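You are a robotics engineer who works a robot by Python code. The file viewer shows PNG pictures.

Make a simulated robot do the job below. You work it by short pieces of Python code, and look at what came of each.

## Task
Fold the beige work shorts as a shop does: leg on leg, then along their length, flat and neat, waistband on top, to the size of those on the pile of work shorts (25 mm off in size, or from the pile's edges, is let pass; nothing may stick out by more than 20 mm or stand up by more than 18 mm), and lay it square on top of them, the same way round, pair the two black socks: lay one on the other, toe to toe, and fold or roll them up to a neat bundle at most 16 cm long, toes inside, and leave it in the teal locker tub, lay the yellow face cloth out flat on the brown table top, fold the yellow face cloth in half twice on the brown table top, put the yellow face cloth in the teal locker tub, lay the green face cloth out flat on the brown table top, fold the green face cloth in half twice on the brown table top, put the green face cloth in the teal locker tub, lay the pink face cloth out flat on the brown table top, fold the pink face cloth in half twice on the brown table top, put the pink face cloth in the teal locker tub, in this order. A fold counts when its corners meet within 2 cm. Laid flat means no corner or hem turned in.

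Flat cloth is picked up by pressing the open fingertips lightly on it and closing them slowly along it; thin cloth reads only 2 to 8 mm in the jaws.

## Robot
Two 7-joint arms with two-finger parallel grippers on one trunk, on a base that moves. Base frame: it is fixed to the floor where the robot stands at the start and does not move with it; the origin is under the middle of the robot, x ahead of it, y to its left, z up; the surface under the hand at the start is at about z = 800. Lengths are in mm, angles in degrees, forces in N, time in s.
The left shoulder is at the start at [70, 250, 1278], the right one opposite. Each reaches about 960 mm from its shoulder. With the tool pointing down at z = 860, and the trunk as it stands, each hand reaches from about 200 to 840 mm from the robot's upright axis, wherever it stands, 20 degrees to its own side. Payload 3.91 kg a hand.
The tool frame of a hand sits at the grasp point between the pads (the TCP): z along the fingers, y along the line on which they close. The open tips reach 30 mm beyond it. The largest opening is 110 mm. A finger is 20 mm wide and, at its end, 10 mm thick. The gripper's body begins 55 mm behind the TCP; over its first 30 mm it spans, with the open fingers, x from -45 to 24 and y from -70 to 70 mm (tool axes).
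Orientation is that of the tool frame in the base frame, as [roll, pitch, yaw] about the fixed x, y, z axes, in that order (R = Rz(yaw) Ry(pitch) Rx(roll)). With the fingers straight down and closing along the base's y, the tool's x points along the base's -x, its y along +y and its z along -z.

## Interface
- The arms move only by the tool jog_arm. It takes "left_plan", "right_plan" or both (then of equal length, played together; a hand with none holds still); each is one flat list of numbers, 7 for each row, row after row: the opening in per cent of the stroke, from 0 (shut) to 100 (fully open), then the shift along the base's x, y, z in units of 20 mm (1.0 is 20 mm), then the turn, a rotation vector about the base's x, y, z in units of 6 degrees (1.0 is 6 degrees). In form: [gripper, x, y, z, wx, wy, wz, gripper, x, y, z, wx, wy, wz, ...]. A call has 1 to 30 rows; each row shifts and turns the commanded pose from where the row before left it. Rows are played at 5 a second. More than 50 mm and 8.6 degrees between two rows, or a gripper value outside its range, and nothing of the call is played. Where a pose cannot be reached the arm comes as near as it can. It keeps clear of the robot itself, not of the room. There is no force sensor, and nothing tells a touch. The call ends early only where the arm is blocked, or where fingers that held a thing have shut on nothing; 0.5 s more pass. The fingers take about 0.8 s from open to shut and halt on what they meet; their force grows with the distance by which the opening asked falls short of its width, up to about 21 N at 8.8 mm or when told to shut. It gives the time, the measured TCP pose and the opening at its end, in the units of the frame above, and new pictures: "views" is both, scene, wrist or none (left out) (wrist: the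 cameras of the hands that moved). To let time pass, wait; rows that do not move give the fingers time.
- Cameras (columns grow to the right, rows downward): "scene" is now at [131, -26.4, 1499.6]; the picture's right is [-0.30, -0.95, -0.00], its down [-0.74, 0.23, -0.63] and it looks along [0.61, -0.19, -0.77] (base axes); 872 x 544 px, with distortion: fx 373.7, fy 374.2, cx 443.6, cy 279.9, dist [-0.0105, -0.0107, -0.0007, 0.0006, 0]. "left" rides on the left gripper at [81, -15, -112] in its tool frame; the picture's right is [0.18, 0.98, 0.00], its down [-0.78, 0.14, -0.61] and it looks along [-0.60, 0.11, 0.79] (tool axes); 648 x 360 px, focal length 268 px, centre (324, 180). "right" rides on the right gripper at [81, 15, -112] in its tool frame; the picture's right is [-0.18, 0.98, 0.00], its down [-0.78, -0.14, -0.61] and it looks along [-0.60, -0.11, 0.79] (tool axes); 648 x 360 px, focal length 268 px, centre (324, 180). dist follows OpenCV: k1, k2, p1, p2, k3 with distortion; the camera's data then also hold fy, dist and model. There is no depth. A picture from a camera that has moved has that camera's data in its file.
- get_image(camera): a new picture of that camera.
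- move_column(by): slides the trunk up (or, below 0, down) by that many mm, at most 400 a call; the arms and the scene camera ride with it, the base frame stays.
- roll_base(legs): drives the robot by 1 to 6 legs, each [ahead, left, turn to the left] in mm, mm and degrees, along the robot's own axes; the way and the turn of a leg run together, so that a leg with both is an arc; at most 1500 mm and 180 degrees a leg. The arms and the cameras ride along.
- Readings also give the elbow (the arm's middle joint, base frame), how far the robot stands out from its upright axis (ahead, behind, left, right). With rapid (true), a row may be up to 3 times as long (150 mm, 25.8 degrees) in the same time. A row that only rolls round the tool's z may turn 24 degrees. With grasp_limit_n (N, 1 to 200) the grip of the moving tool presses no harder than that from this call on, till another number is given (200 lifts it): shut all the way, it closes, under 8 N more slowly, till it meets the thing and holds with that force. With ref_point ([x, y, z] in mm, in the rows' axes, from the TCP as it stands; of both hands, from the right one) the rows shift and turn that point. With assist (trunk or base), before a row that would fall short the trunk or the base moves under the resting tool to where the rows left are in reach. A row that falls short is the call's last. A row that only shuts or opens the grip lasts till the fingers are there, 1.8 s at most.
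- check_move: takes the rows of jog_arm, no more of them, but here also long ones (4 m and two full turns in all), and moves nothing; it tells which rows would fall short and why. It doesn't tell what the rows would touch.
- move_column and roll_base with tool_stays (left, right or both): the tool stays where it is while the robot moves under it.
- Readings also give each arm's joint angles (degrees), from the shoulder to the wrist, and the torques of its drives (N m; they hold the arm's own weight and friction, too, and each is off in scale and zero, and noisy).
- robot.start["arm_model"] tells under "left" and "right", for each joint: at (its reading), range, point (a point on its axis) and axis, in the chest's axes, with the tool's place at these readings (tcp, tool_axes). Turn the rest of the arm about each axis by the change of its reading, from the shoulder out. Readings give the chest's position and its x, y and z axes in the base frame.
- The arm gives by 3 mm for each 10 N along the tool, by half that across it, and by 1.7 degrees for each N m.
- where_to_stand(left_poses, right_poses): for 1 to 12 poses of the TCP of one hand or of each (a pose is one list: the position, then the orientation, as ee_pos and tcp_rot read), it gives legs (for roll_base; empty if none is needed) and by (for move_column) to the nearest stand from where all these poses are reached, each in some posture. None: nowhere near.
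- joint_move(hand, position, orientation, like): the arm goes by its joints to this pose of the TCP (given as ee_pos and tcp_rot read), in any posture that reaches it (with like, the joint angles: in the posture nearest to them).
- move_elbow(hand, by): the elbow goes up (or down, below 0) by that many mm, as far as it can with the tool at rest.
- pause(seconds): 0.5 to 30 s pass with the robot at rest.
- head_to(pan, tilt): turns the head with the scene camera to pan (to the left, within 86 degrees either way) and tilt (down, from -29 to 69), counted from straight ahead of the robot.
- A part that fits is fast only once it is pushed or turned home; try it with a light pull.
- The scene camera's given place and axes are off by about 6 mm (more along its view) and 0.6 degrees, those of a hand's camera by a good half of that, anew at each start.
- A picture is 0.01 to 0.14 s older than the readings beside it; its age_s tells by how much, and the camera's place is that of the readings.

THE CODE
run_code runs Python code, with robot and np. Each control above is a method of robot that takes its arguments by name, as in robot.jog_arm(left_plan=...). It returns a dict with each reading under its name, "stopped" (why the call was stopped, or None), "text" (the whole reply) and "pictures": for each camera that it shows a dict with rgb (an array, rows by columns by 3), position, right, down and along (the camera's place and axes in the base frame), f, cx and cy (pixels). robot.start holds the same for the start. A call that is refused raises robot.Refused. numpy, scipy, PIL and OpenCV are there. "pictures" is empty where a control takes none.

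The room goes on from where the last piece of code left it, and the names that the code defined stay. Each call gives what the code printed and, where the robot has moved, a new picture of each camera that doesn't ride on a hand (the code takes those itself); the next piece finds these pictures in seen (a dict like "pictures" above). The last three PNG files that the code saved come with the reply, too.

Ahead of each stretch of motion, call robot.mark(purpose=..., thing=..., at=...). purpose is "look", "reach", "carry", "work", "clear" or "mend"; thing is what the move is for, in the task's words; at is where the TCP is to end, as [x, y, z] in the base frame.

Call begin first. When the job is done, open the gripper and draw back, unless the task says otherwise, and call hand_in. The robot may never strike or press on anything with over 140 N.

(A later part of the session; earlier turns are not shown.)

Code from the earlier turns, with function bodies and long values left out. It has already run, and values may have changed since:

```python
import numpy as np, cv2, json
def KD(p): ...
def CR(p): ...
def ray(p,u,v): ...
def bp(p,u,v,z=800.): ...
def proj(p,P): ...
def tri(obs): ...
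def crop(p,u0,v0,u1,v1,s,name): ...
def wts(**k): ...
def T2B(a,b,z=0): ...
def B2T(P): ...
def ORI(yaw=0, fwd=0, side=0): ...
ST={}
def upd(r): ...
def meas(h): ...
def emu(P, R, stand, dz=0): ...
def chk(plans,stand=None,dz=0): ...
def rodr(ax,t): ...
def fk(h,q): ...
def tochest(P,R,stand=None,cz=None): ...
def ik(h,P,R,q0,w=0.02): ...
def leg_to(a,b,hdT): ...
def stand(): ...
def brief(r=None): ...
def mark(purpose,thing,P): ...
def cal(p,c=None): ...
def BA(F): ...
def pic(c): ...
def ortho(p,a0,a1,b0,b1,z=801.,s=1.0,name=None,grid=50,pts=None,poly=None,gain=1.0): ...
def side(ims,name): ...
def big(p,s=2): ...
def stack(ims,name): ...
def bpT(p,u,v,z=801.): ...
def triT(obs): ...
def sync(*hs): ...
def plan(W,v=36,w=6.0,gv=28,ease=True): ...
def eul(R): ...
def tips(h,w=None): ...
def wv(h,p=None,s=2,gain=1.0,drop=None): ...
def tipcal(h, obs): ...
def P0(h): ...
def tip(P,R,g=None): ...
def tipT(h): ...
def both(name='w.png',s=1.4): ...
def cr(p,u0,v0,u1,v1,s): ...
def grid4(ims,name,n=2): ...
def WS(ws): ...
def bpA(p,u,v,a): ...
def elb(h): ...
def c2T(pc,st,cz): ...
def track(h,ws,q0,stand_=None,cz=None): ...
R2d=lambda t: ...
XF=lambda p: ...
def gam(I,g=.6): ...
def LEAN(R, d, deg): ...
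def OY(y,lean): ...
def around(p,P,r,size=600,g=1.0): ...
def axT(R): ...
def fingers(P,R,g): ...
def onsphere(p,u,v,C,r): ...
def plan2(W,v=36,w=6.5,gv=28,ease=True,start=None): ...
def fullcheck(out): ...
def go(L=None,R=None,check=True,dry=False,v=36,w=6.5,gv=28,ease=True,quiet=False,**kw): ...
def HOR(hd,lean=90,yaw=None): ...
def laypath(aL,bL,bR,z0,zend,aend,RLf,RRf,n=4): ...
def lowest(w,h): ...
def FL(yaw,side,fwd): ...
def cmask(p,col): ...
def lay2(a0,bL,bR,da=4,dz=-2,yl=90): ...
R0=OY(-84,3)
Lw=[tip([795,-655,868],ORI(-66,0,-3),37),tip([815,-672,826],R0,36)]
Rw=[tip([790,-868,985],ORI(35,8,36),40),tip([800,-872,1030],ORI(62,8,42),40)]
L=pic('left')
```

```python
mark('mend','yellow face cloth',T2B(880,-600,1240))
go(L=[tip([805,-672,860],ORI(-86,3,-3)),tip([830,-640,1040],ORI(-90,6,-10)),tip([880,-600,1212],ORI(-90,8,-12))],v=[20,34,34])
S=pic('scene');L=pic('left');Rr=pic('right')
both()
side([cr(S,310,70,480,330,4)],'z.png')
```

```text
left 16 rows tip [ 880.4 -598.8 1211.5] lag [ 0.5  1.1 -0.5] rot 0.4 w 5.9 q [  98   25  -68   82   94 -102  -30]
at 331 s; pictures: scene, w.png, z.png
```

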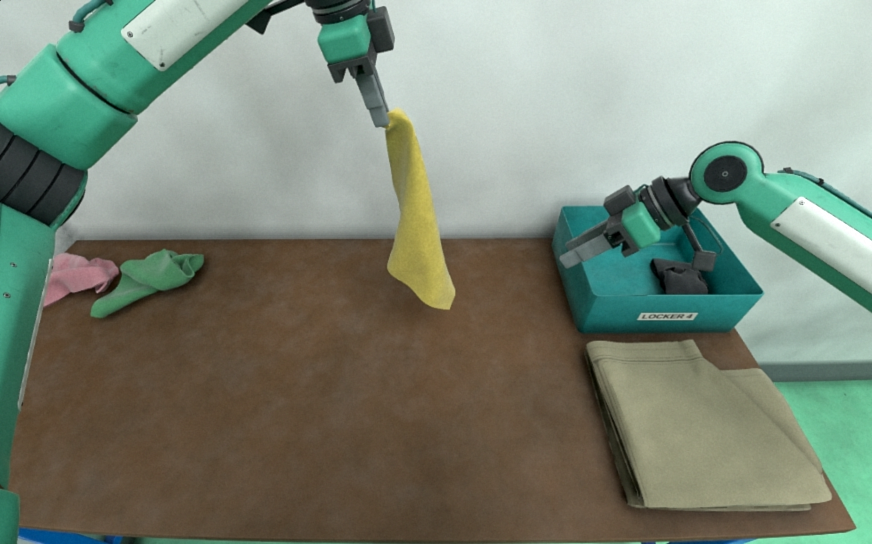

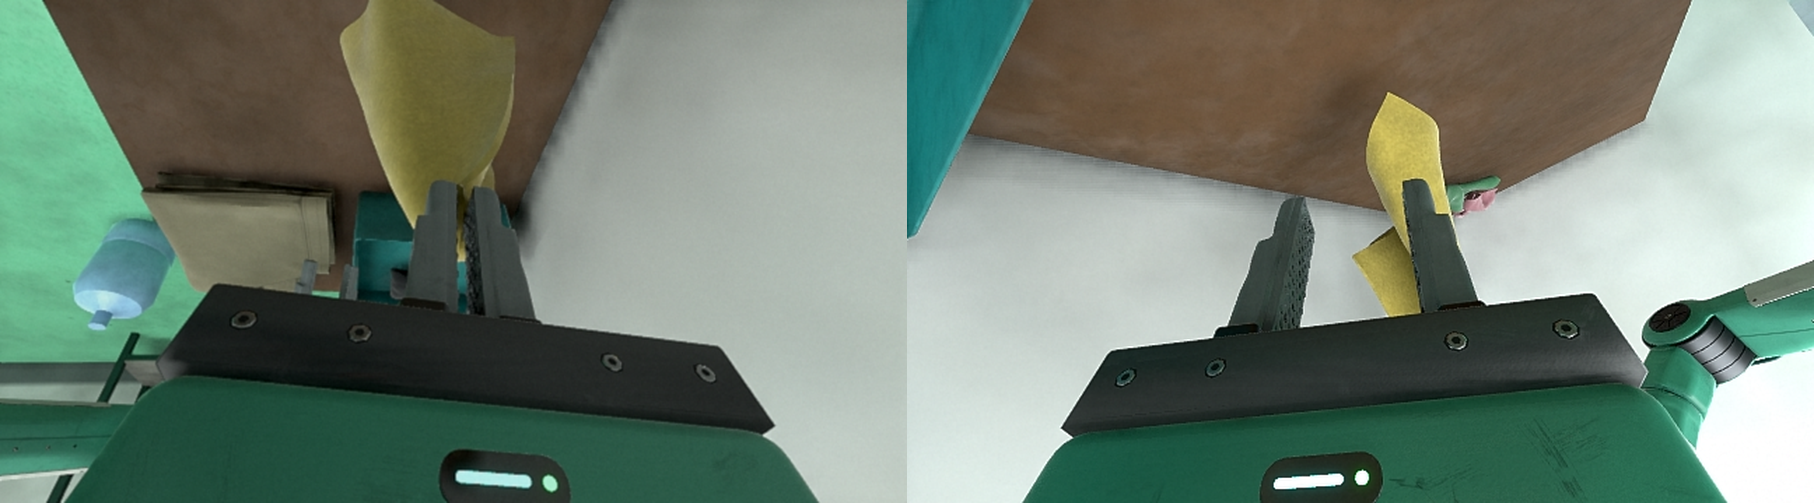

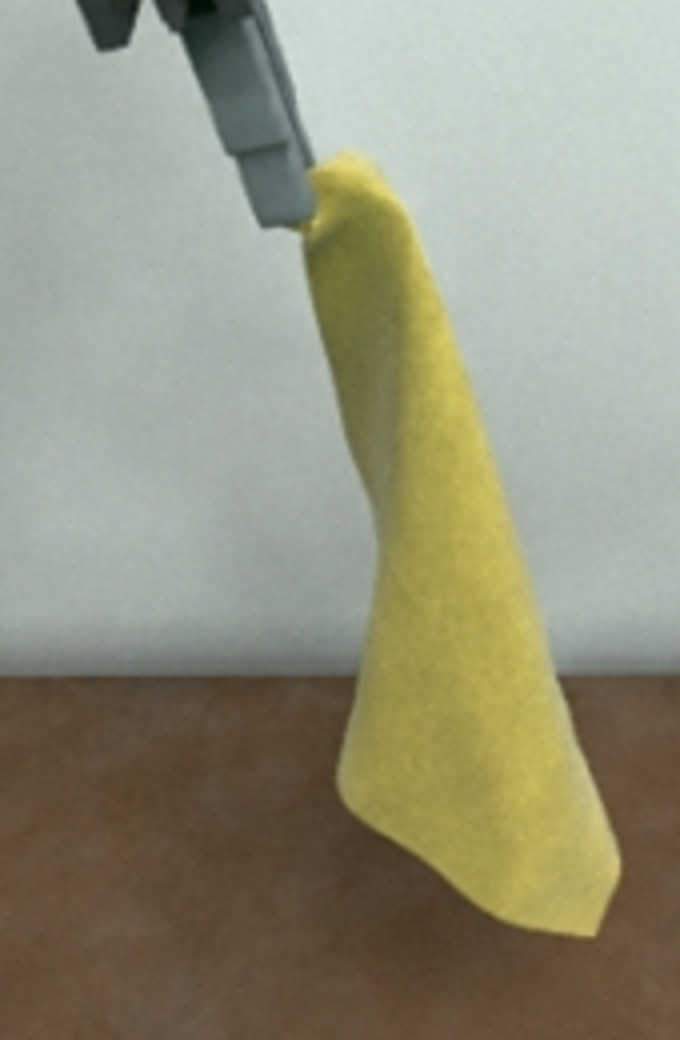

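```python
H=tipT('left')+[0,-10,5]
side([cr(Rr,290,50,420,240,5),cr(L,220,0,400,220,4.3)],'z.png')
def onsphere2(p,u,v,C,r):
    o=np.array(B2T(p['position'])); q=np.array(bpT(p,u,v,o[2]-100))
    dd=(q-o)/np.linalg.norm(q-o)
    if (np.array(B2T(np.array(p['along'])))@dd)<0: dd=-dd
    b=(o-C)@dd; c=(o-C)@(o-C)-r*r; s=np.sqrt(max(b*b-c,0))
    return [(o+t*dd).round(1) for t in(-b-s,-b+s)]
for r_ in (255,265): print('C',onsphere2(Rr,318.6,183,H,r_))
print('D',onsphere2(L,367,27,H,260))
print('O',triT([(S,310+596/4,70+935/4),(Rr,343.5,66.5)]))
```

```text
C [array([ 870.7, -772.9, 1021.6]), array([ 970.2, -609.3,  977.9])]
C [array([ 858.7, -792.6, 1026.9]), array([ 982.2, -589.6,  972.6])]
D [array([ 813.6, -462. , 1420.4]), array([ 960. , -612.8,  969. ])]
O (array([ 818.7, -711. ,  888.4]), array([4.7, 4.7]))
at 331 s; pictures: z.png
```

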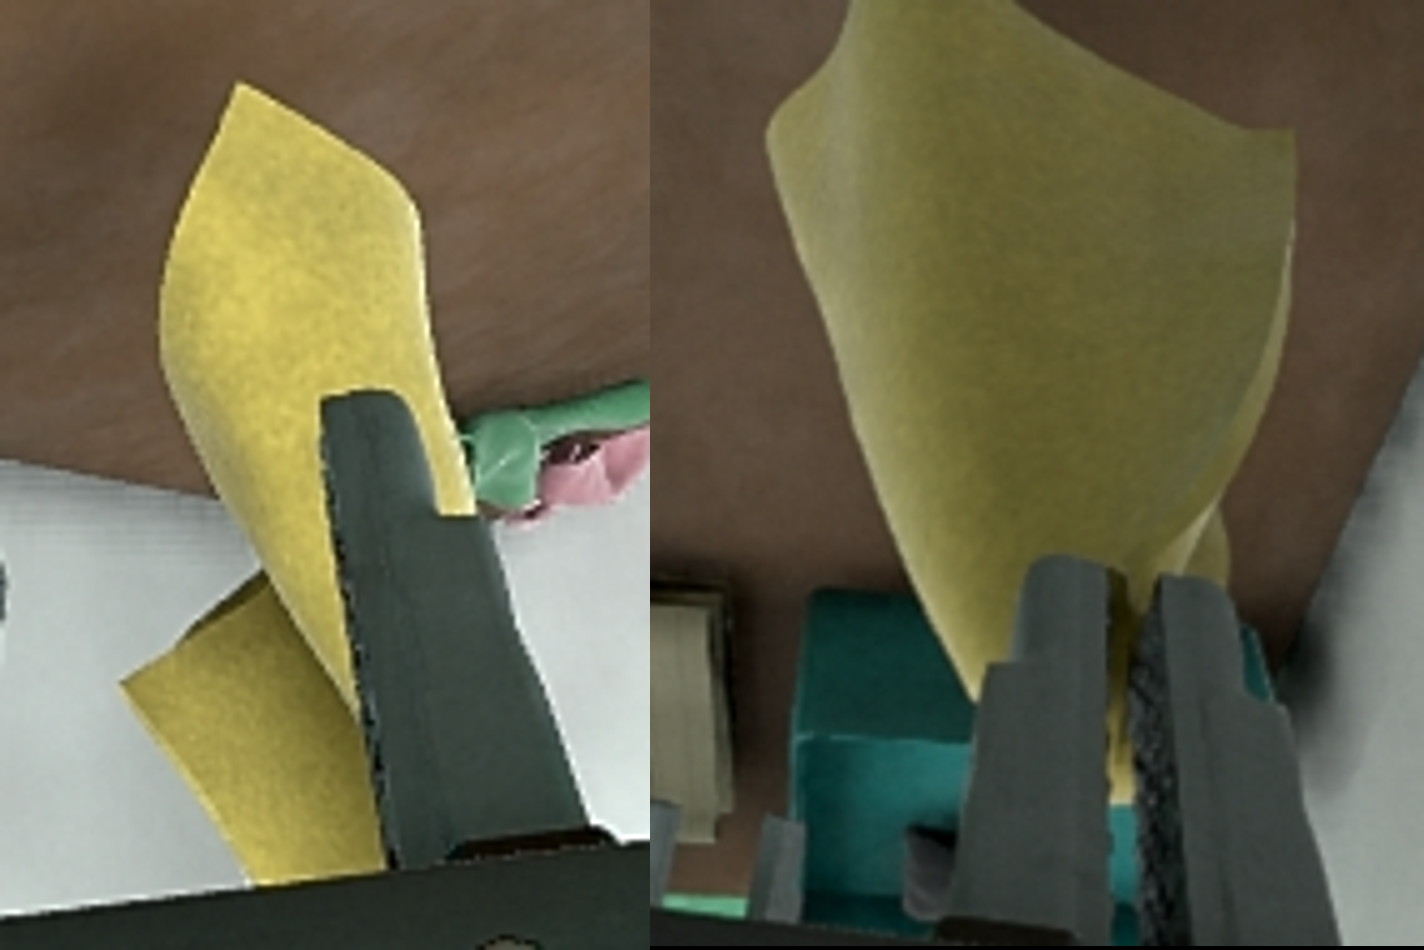

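```python
Lw=[tip([910,-612,1215],ORI(5,4,-5)),tip([945,-630,1215],ORI(104,3,0))]
Rw=[tip([795,-790,1025],HOR(50,60),40),tip([790,-700,1015],HOR(30,74),40)]
print(elb('right'))
track('right',WS(Rw),np.array(ST['right_joint angles']));track('left',WS(Lw),np.array(ST['left_joint angles']))
go(L=Lw,R=Rw,w=7.5,dry=True)
```

```text
[  499. -1262.  1116.]
right [ 778. -810. 1040.] q [ 46.  53. -49. 126.  58. -48.  14.] err 0.0 elbowT [  482. -1238.  1035.]
right [ 765. -714. 1023.] q [ 27.  26. -46. 130.   4. -61.  36.] err 0.0 elbowT [  472. -1094.   886.]
left [ 908. -609. 1245.] q [ 102.   17.  -73.   67.   93. -107.   58.] err 0.0 elbowT [ 673. -334. 1288.]
left [ 943. -630. 1245.] q [ 104.    8.  -77.   52.   90. -108.  149.] err 0.0 elbowT [ 679. -394. 1304.]
29 rows; CHECK: every row is in reach
at 334 s; pictures: scene
```

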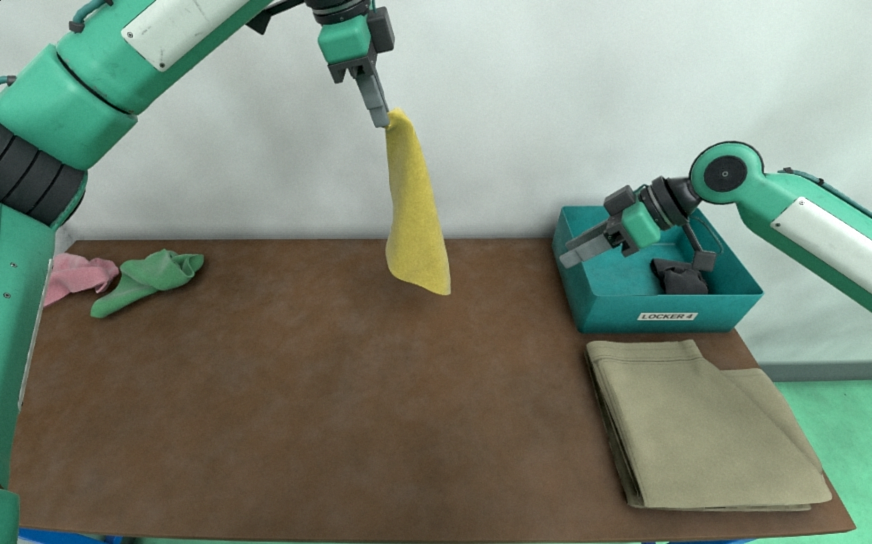

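```python
S=pic('scene');L=pic('left');Rr=pic('right')
side([cr(S,340,90,480,310,4.3),cr(Rr,290,50,420,240,5),cr(L,220,0,400,220,4.3)],'z.png')
for hd,ln in [(35,60),(40,65),(35,55)]:
    Rw=[tip([800,-790,1030],HOR(52,52),40),tip([805,-705,1020],HOR(hd,ln),40),tip([890,-635,975],HOR(hd,ln),40)]
    track('right',WS(Rw),np.array(ST['right_joint angles']))
```

```text
right [ 785. -809. 1048.] q [ 56.  52. -56. 123.  66. -55.  13.] err 0.0 elbowT [  512. -1235.  1069.]
right [ 784. -720. 1035.] q [ 47.  34. -55. 127.  27. -68.  40.] err 0.0 elbowT [  550. -1139.   981.]
right [ 869. -650.  990.] q [ 50.  22. -59. 106.  23. -59.  36.] err 0.0 elbowT [  586. -1064.   968.]
right [ 785. -809. 1048.] q [ 56.  52. -56. 123.  66. -55.  13.] err 0.0 elbowT [  512. -1235.  1069.]
right [ 784. -722. 1033.] q [ 43.  36. -52. 126.  28. -58.  34.] err 0.0 elbowT [  527. -1150.   967.]
right [ 869. -652.  988.] q [ 46.  23. -57. 106.  25. -51.  30.] err 0.0 elbowT [  569. -1073.   953.]
right [ 785. -809. 1048.] q [ 56.  52. -56. 123.  66. -55.  13.] err 0.0 elbowT [  512. -1235.  1069.]
right [ 785. -719. 1037.] q [ 52.  34. -58. 125.  33. -72.  41.] err 0.0 elbowT [  568. -1138.  1003.]
right [ 870. -649.  992.] q [ 54.  22. -62. 105.  29. -63.  37.] err 0.0 elbowT [  603. -1063.   990.]
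at 337 s; pictures: none, as the robot has not moved
```

View z.png

```text
The path z.png is not an absolute path, it should start with `/`. Maybe you meant /z.png?
```

```python
S=pic('scene');L=pic('left');Rr=pic('right')
side([cr(S,340,90,480,310,4.3),cr(Rr,290,50,420,240,5),cr(L,220,0,400,220,4.3)],'z3.png')
```

```text
at 340 s; pictures: none, as the robot has not moved
```

```python
import os,time
print(os.getcwd(),[ (f,os.path.getsize(f),round(time.time()-os.path.getmtime(f))) for f in os.listdir('.') if f.endswith('.png')])
```

```text
/workdir/runs/start0 [('r.png', 817104, 1642), ('a.png', 713887, 1776), ('c.png', 675886, 1775), ('s.png', 1659512, 1220), ('scene.png', 1783655, 5832), ('w.png', 907715, 103), ('z3.png', 906263, 12), ('o1.png', 355990, 1694), ('l.png', 645270, 1554), ('z.png', 886935, 33), ('left.png', 712000, 5831), ('o2.png', 1071742, 3993), ('z2.png', 415553, 1484), ('o.png', 295464, 138), ('b.png', 283075, 4754), ('right.png', 885296, 5830)]
at 340 s; pictures: none, as the robot has not moved
```

View /workdir/runs/start0/z3.png

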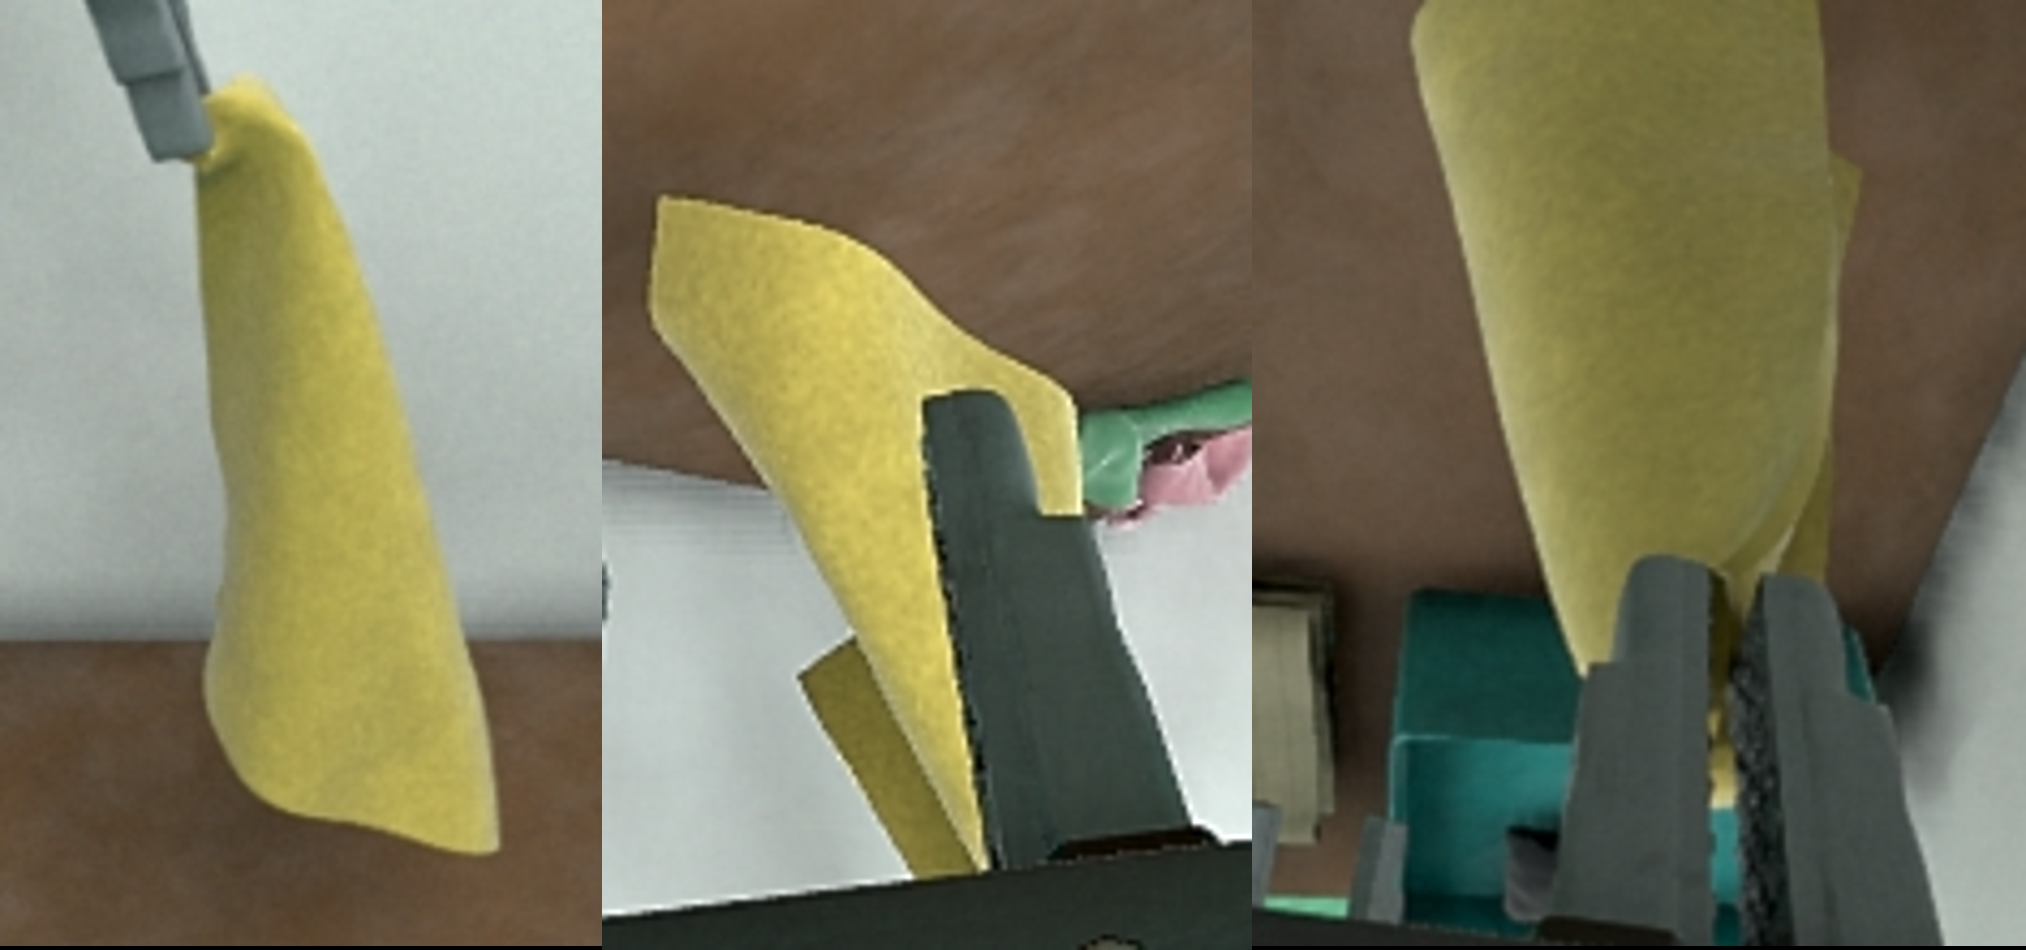

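```python
ims=[];ims2=[]
for k in range(5):
    S=pic('scene');L=pic('left')
    ims.append(cr(S,350,90,480,320,2.6)); ims2.append(cr(L,220,0,420,220,1.69)); time.sleep(0.25)
side(ims,'z.png');side(ims2,'z2.png')
```

```text
at 342 s; pictures: z.png, z2.png
```

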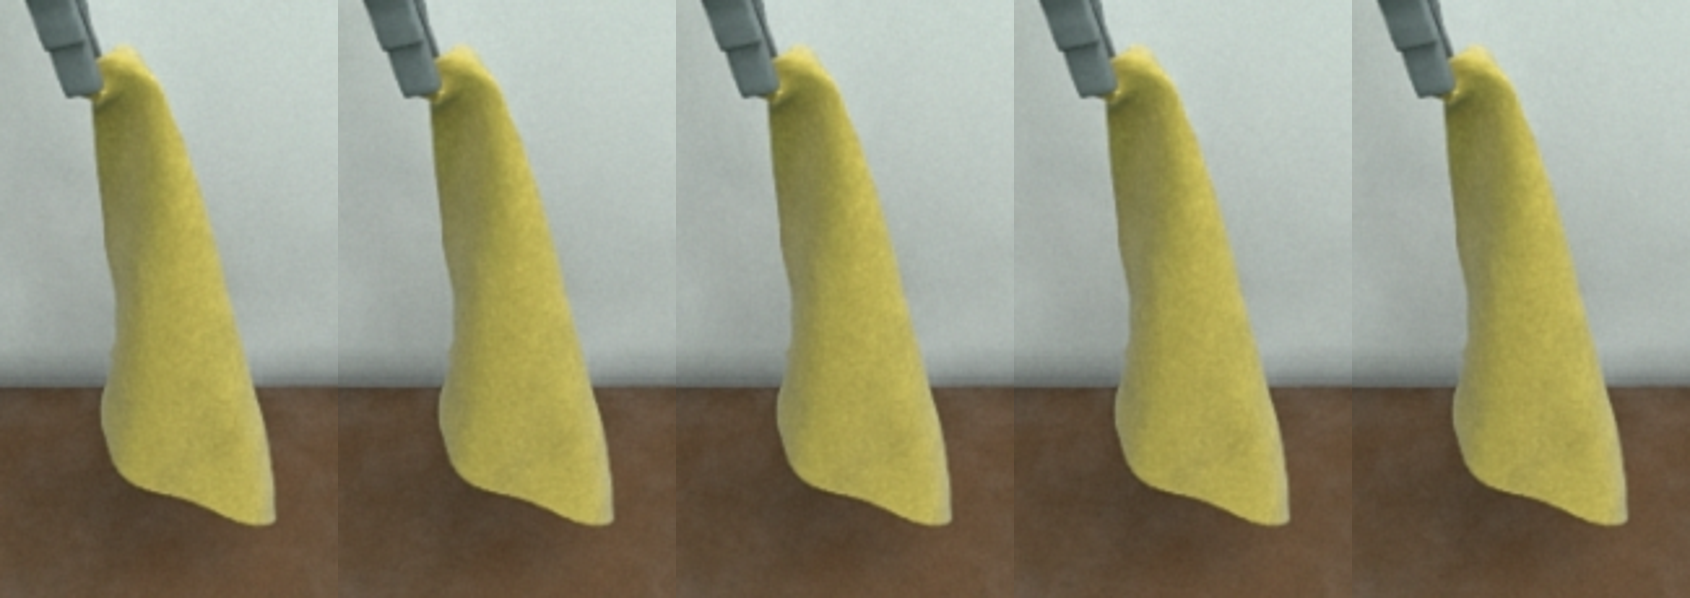

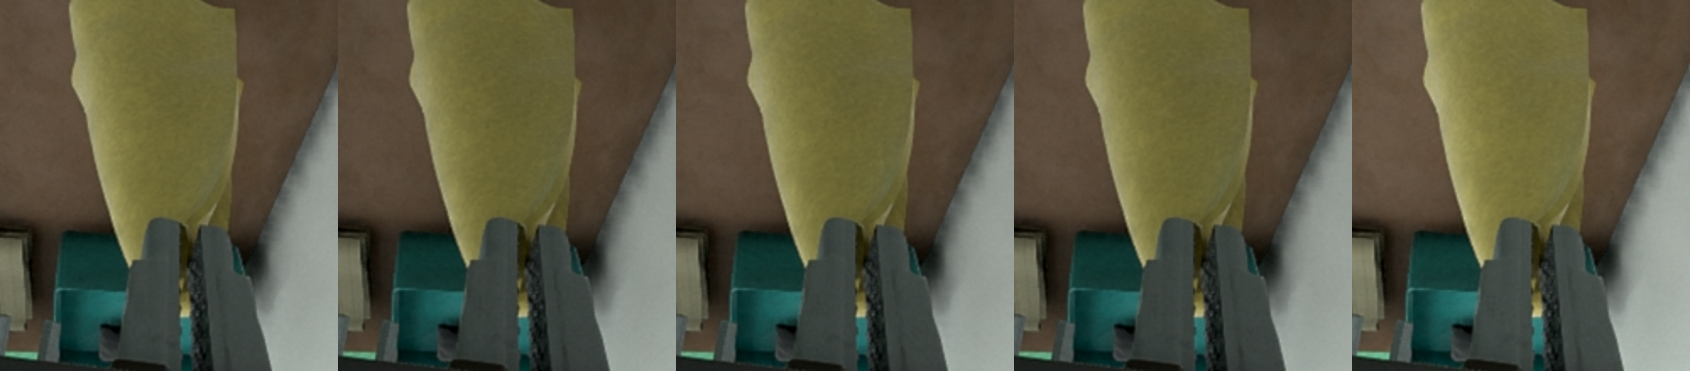

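```python
Rr=pic('right')
print('D',triT([(L,360,5),(Rr,329.6,185.6)]))
print('C?',onsphere2(L,364,48,H,258))
```

```text
D (array([ 949.1, -591.9,  984.6]), array([10.6, 10.6]))
C? [array([ 813.9, -457.6, 1414.7]), array([ 962.7, -636.7,  973.6])]
at 342 s; pictures: none, as the robot has not moved
```

```python
print('C',triT([(L,364,48),(Rr,329.6,185.6)]))
print('D',onsphere2(L,360,5,H,258))
side([cr(Rr,290,70,420,240,5),cr(L,300,0,400,170,5)],'z.png')
```

```text
C (array([ 948.9, -624.1,  996.9]), array([6.2, 6.2]))
D [array([ 816.8, -467.2, 1422.6]), array([ 944. , -591.5,  967.1])]
at 342 s; pictures: z.png
```

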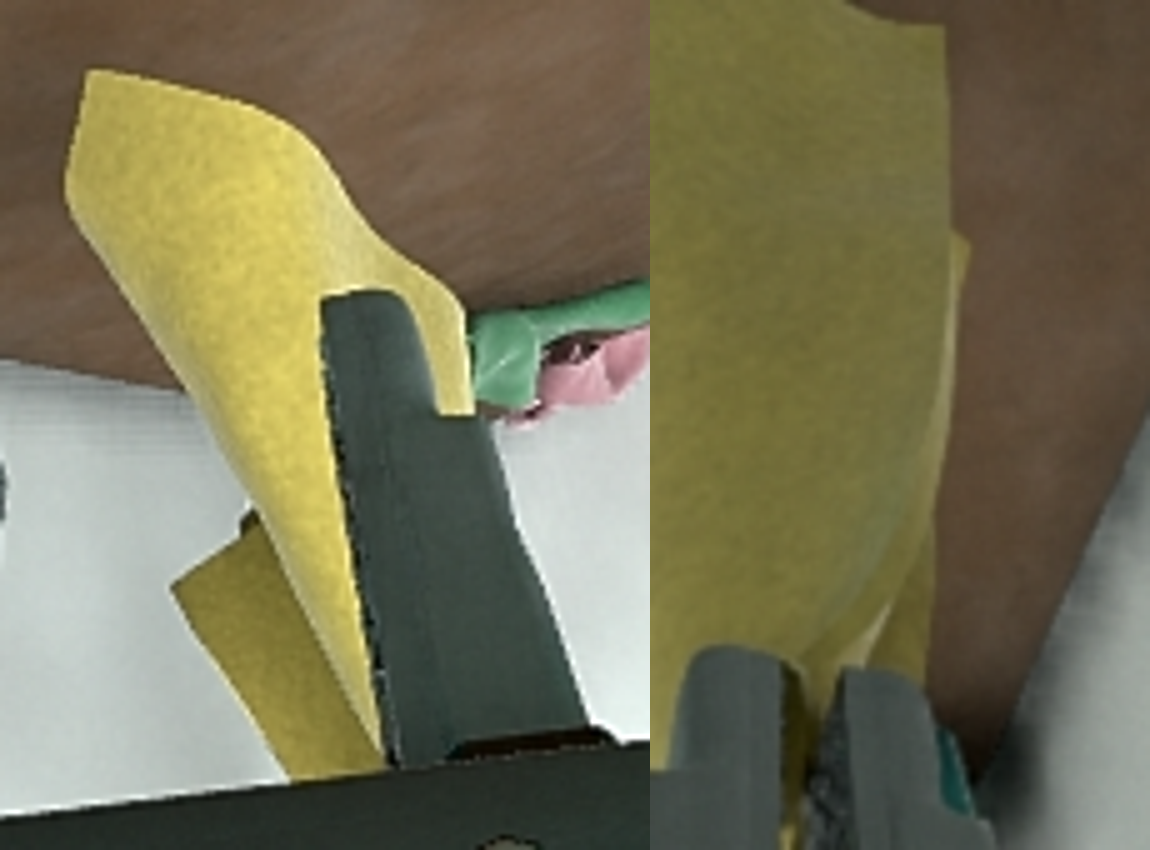

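```python
print('C',triT([(L,364,48),(Rr,324,187.4)]))
Lw=[tip([892,-595,1214],ORI(-145,6,-6)),tip([905,-590,1215],ORI(-198,4,0))]
Rw=[tip([803,-810,1028],HOR(66,56),40),tip([812,-742,1022],HOR(64,66),38)]
track('right',WS(Rw),np.array(ST['right_joint angles']));track('left',WS(Lw),np.array(ST['left_joint angles']))
mark('mend','yellow face cloth',T2B(*Rw[-1][0]))
go(L=Lw,R=Rw,w=6)
upd(robot.pause(seconds=1.5))
print(elb('right'))
S=pic('scene');L=pic('left');Rr=pic('right')
both()
side([cr(S,340,90,520,320,4),cr(Rr,220,0,440,230,4)],'z.png')
```

```text
C (array([ 953.9, -627.3,  994.7]), array([1.8, 1.8]))
right [ 793. -833. 1045.] q [ 57.  57. -58. 116.  91. -47. -18.] err 0.0 elbowT [  492. -1255.  1086.]
right [ 800. -767. 1034.] q [ 52.  49. -58. 116.  79. -36. -10.] err 0.0 elbowT [  514. -1221.  1044.]
left [ 889. -592. 1244.] q [ 100.   21.  -71.   75.   92. -106.  -89.] err 0.0 elbowT [ 667. -304. 1276.]
left [ 903. -590. 1245.] q [ 102.   17.  -73.   68.   90. -111. -146.] err 0.0 elbowT [ 671. -328. 1289.]
left 20 rows tip [ 905.2 -588.3 1214.3] lag [ 0.3  1.7 -0.7] rot 0.2 w 5.9 q [ 107   19  -81   70   97 -106 -145]
right 20 rows tip [ 811.5 -741.1 1023. ] lag [-0.5  0.9  1. ] rot 0.2 w 37.8 q [ 53  49 -58 117  77 -36  -8]
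[  515. -1224.  1046.]
at 348 s; pictures: scene, w.png, z.png
```

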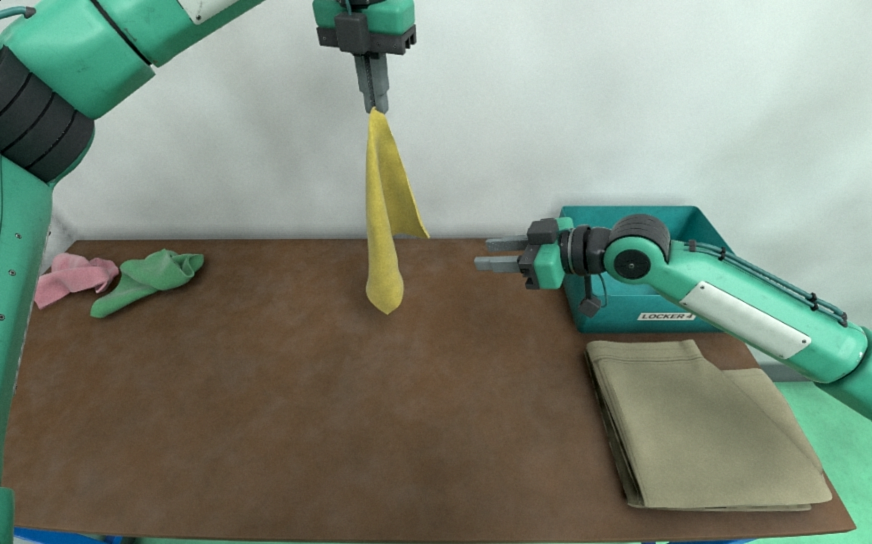

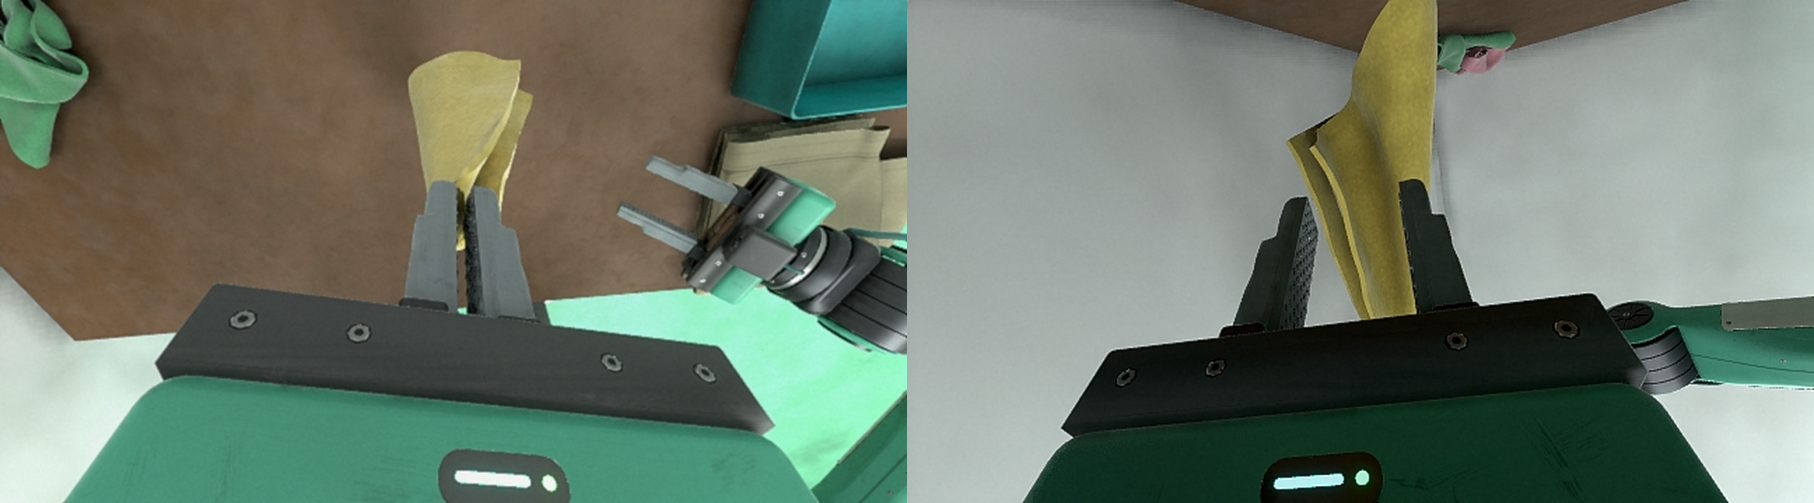

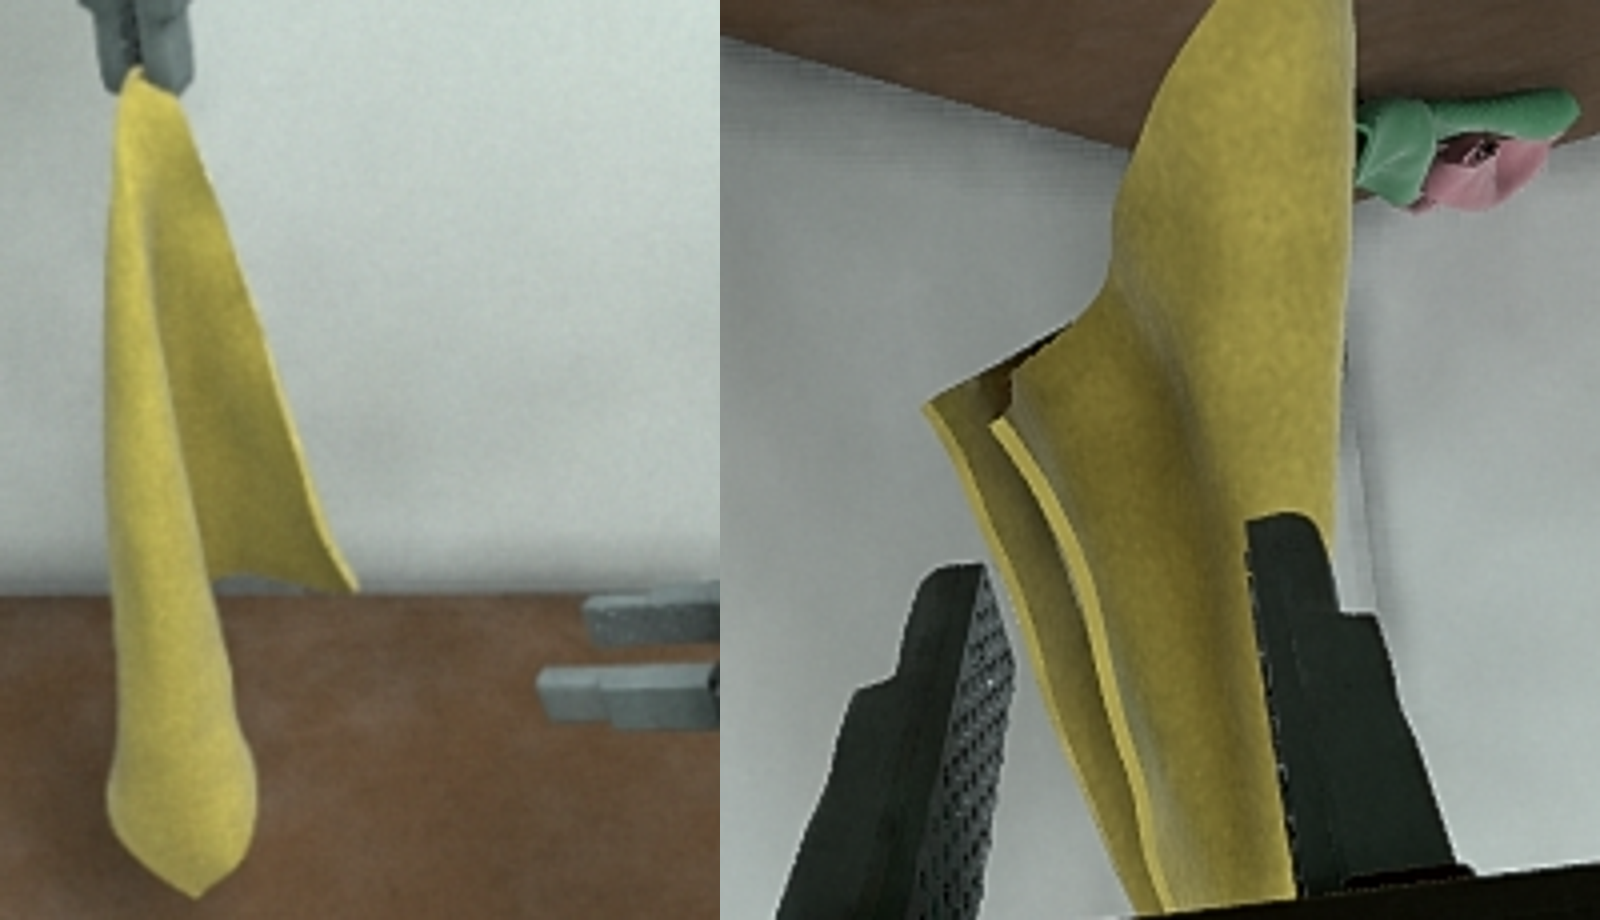

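```python
S=pic('scene');L=pic('left');Rr=pic('right')
side([cr(L,330,20,400,110,9),cr(Rr,260,70,330,160,9),cr(S,385,200,445,260,9)],'z.png')
print('C',triT([(L,380,68.5),(Rr,288.8,106.2),(S,429.3,237.5)]),triT([(L,380,68.5),(Rr,288.8,106.2)]))
print('D',triT([(L,372,43),(Rr,271.3,101.3)]))
print(B2T(Rr['position']))
```

```text
C (array([ 894.9, -656.4,  989.6]), array([1.4, 1.8, 1.9])) (array([ 893.7, -657.5,  988. ]), array([0.7, 0.7]))
D (array([ 922.9, -649. ,  978.7]), array([0.1, 0.1]))
[ 726.02984712 -880.46762931 1003.70447549]
at 348 s; pictures: z.png
```

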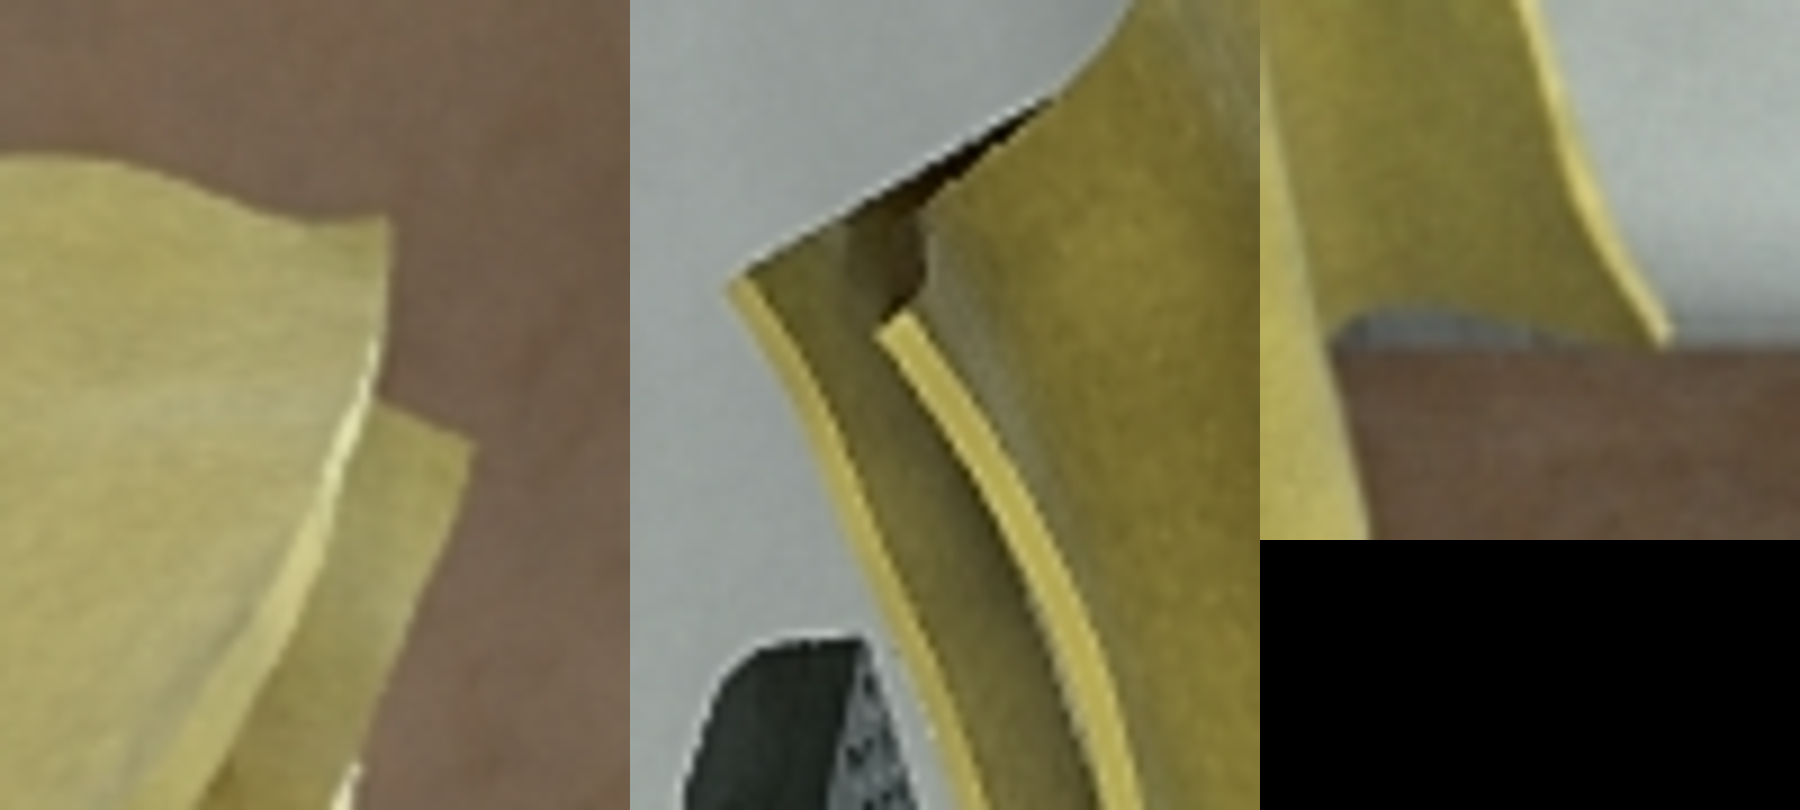

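```python
def cornergrip(C,hd,lean,depth=27,up=14,lat=0,back=55):
    u=np.array([np.cos(np.radians(hd)),np.sin(np.radians(hd)),0]); n=np.array([-u[1],u[0],0]); z=np.array([0,0,1.])
    s,c=np.sin(np.radians(lean)),np.cos(np.radians(lean))
    e1=u*s-z*c; e2=u*c+z*s
    g2=np.array(C)+depth*e1+up*e2+lat*n
    return g2-back*e1,g2,HOR(hd,lean)
g1,g2,Rg=cornergrip([894,-657.3,988],62,66,lat=8,back=45)
print(g1,g2)
go(R=[tip(g1,Rg,28),tip(g2,Rg,28)],v=[26,13])
S=pic('scene');L=pic('left');Rr=pic('right')
side([cr(L,310,10,460,160,5),cr(Rr,240,60,420,240,5)],'z.png')
```

```text
[ 881.88983224 -663.03547727 1008.11089598] [ 901.18959485 -626.73790294  989.80774704]
right 9 rows tip [ 900.1 -625.6  990.4] lag [-1.   1.1  0.6] rot 0.1 w 28.1 q [ 57  28 -64  98  67 -36  -5]
at 351 s; pictures: scene, z.png
```

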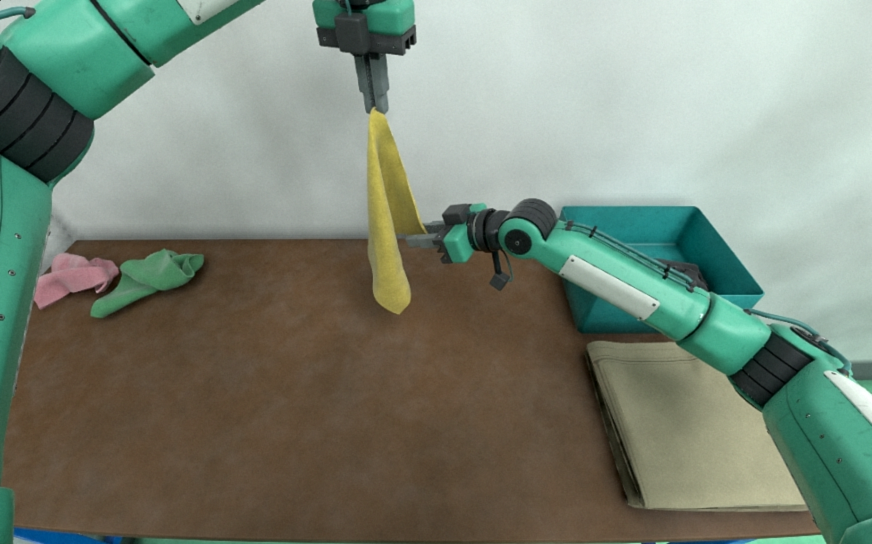

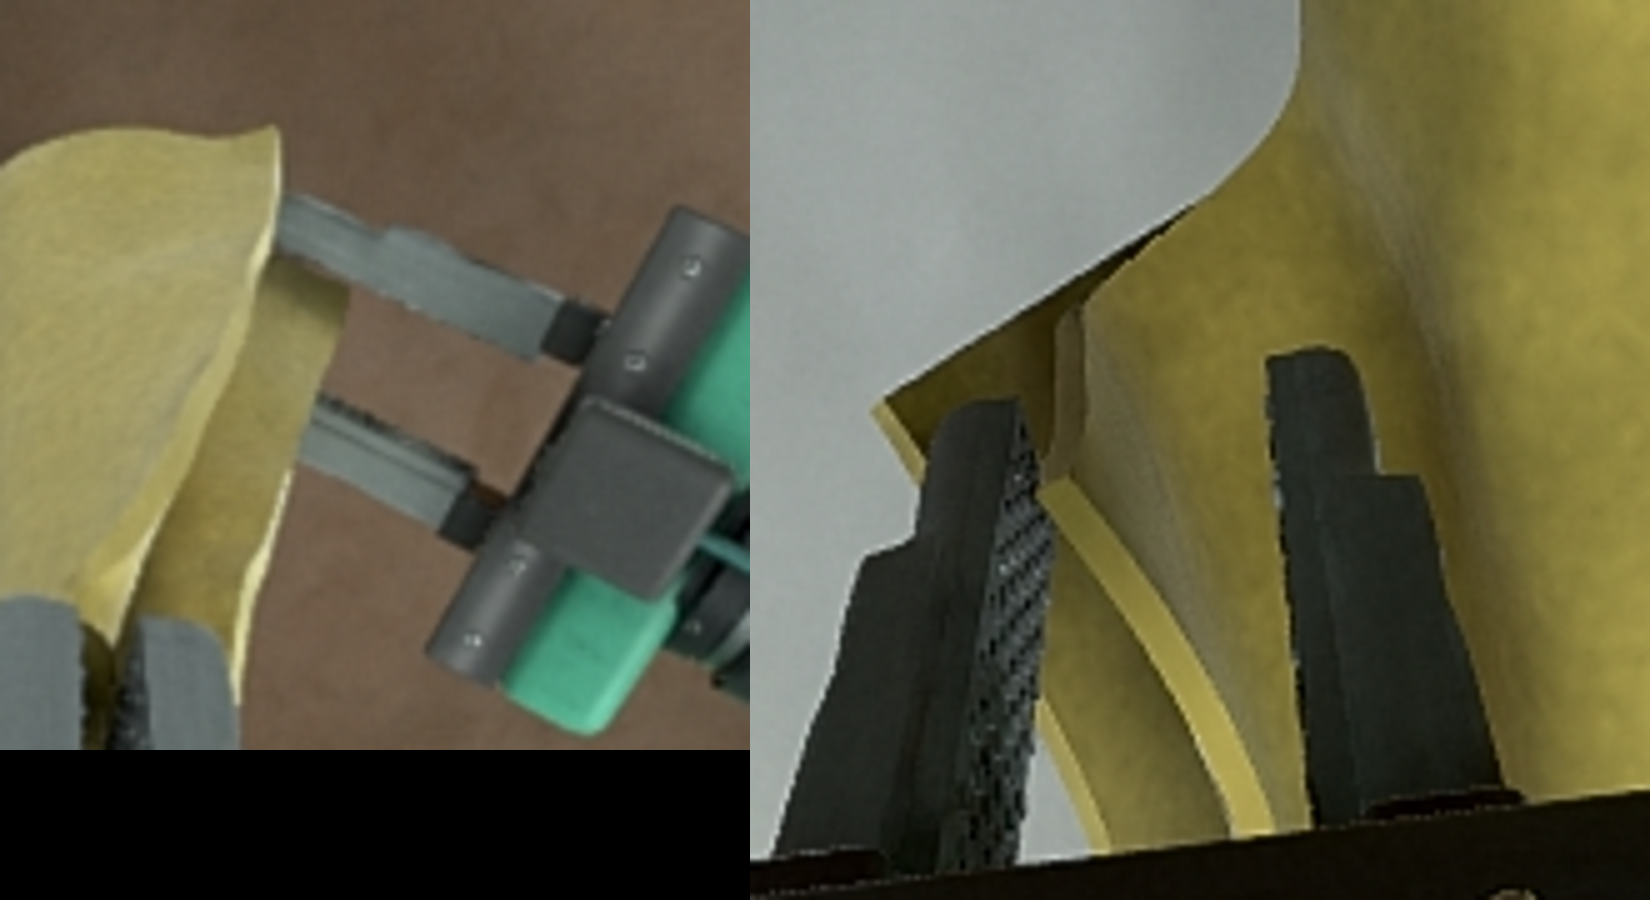

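```python
_,g3,_=cornergrip([894,-657.3,988],62,66,depth=30,lat=3)
go(R=[tip(g3,Rg,14),(None,None,0)],gv=10,ease=False)
Lw=[tip([925,-580,1165],ORI(-145,8,-3)),tip([950,-556,1100],FL(-90,-5,15))]
Rw=[tip([925,-740,1020],LEAN(ORI(76,0),(np.cos(np.radians(55)),np.sin(np.radians(55))),38)),tip([950,-798,1090],FL(90,0,15))]
print(ST['right_gripper_width'])
if ST['right_gripper_width']>1.5:
    mark('work','yellow face cloth',T2B(*Rw[-1][0]))
    go(L=Lw,R=Rw)
S=pic('scene');L=pic('left');Rr=pic('right')
side([cr(S,280,60,600,360,4)],'z.png')
both()
```

```text
right 3 rows tip [ 905.9 -626.2  989.3] lag [-0.8  0.5  0.8] rot 0.3 w 3.1 q [ 58  28 -64  96  68 -36  -6]
3.1
left 18 rows tip [ 949.8 -554.3 1100.2] lag [-0.1  1.7  0.2] rot 0.2 w 5.9 q [ 98  29 -85  81  86 -86 -38]
right 18 rows tip [ 949.8 -796.7 1091.1] lag [-0.1  1.5  1.1] rot 0.4 w 3.1 q [ 93  24 -79  79  78 -94 -37]
at 359 s; pictures: scene, z.png, w.png
```

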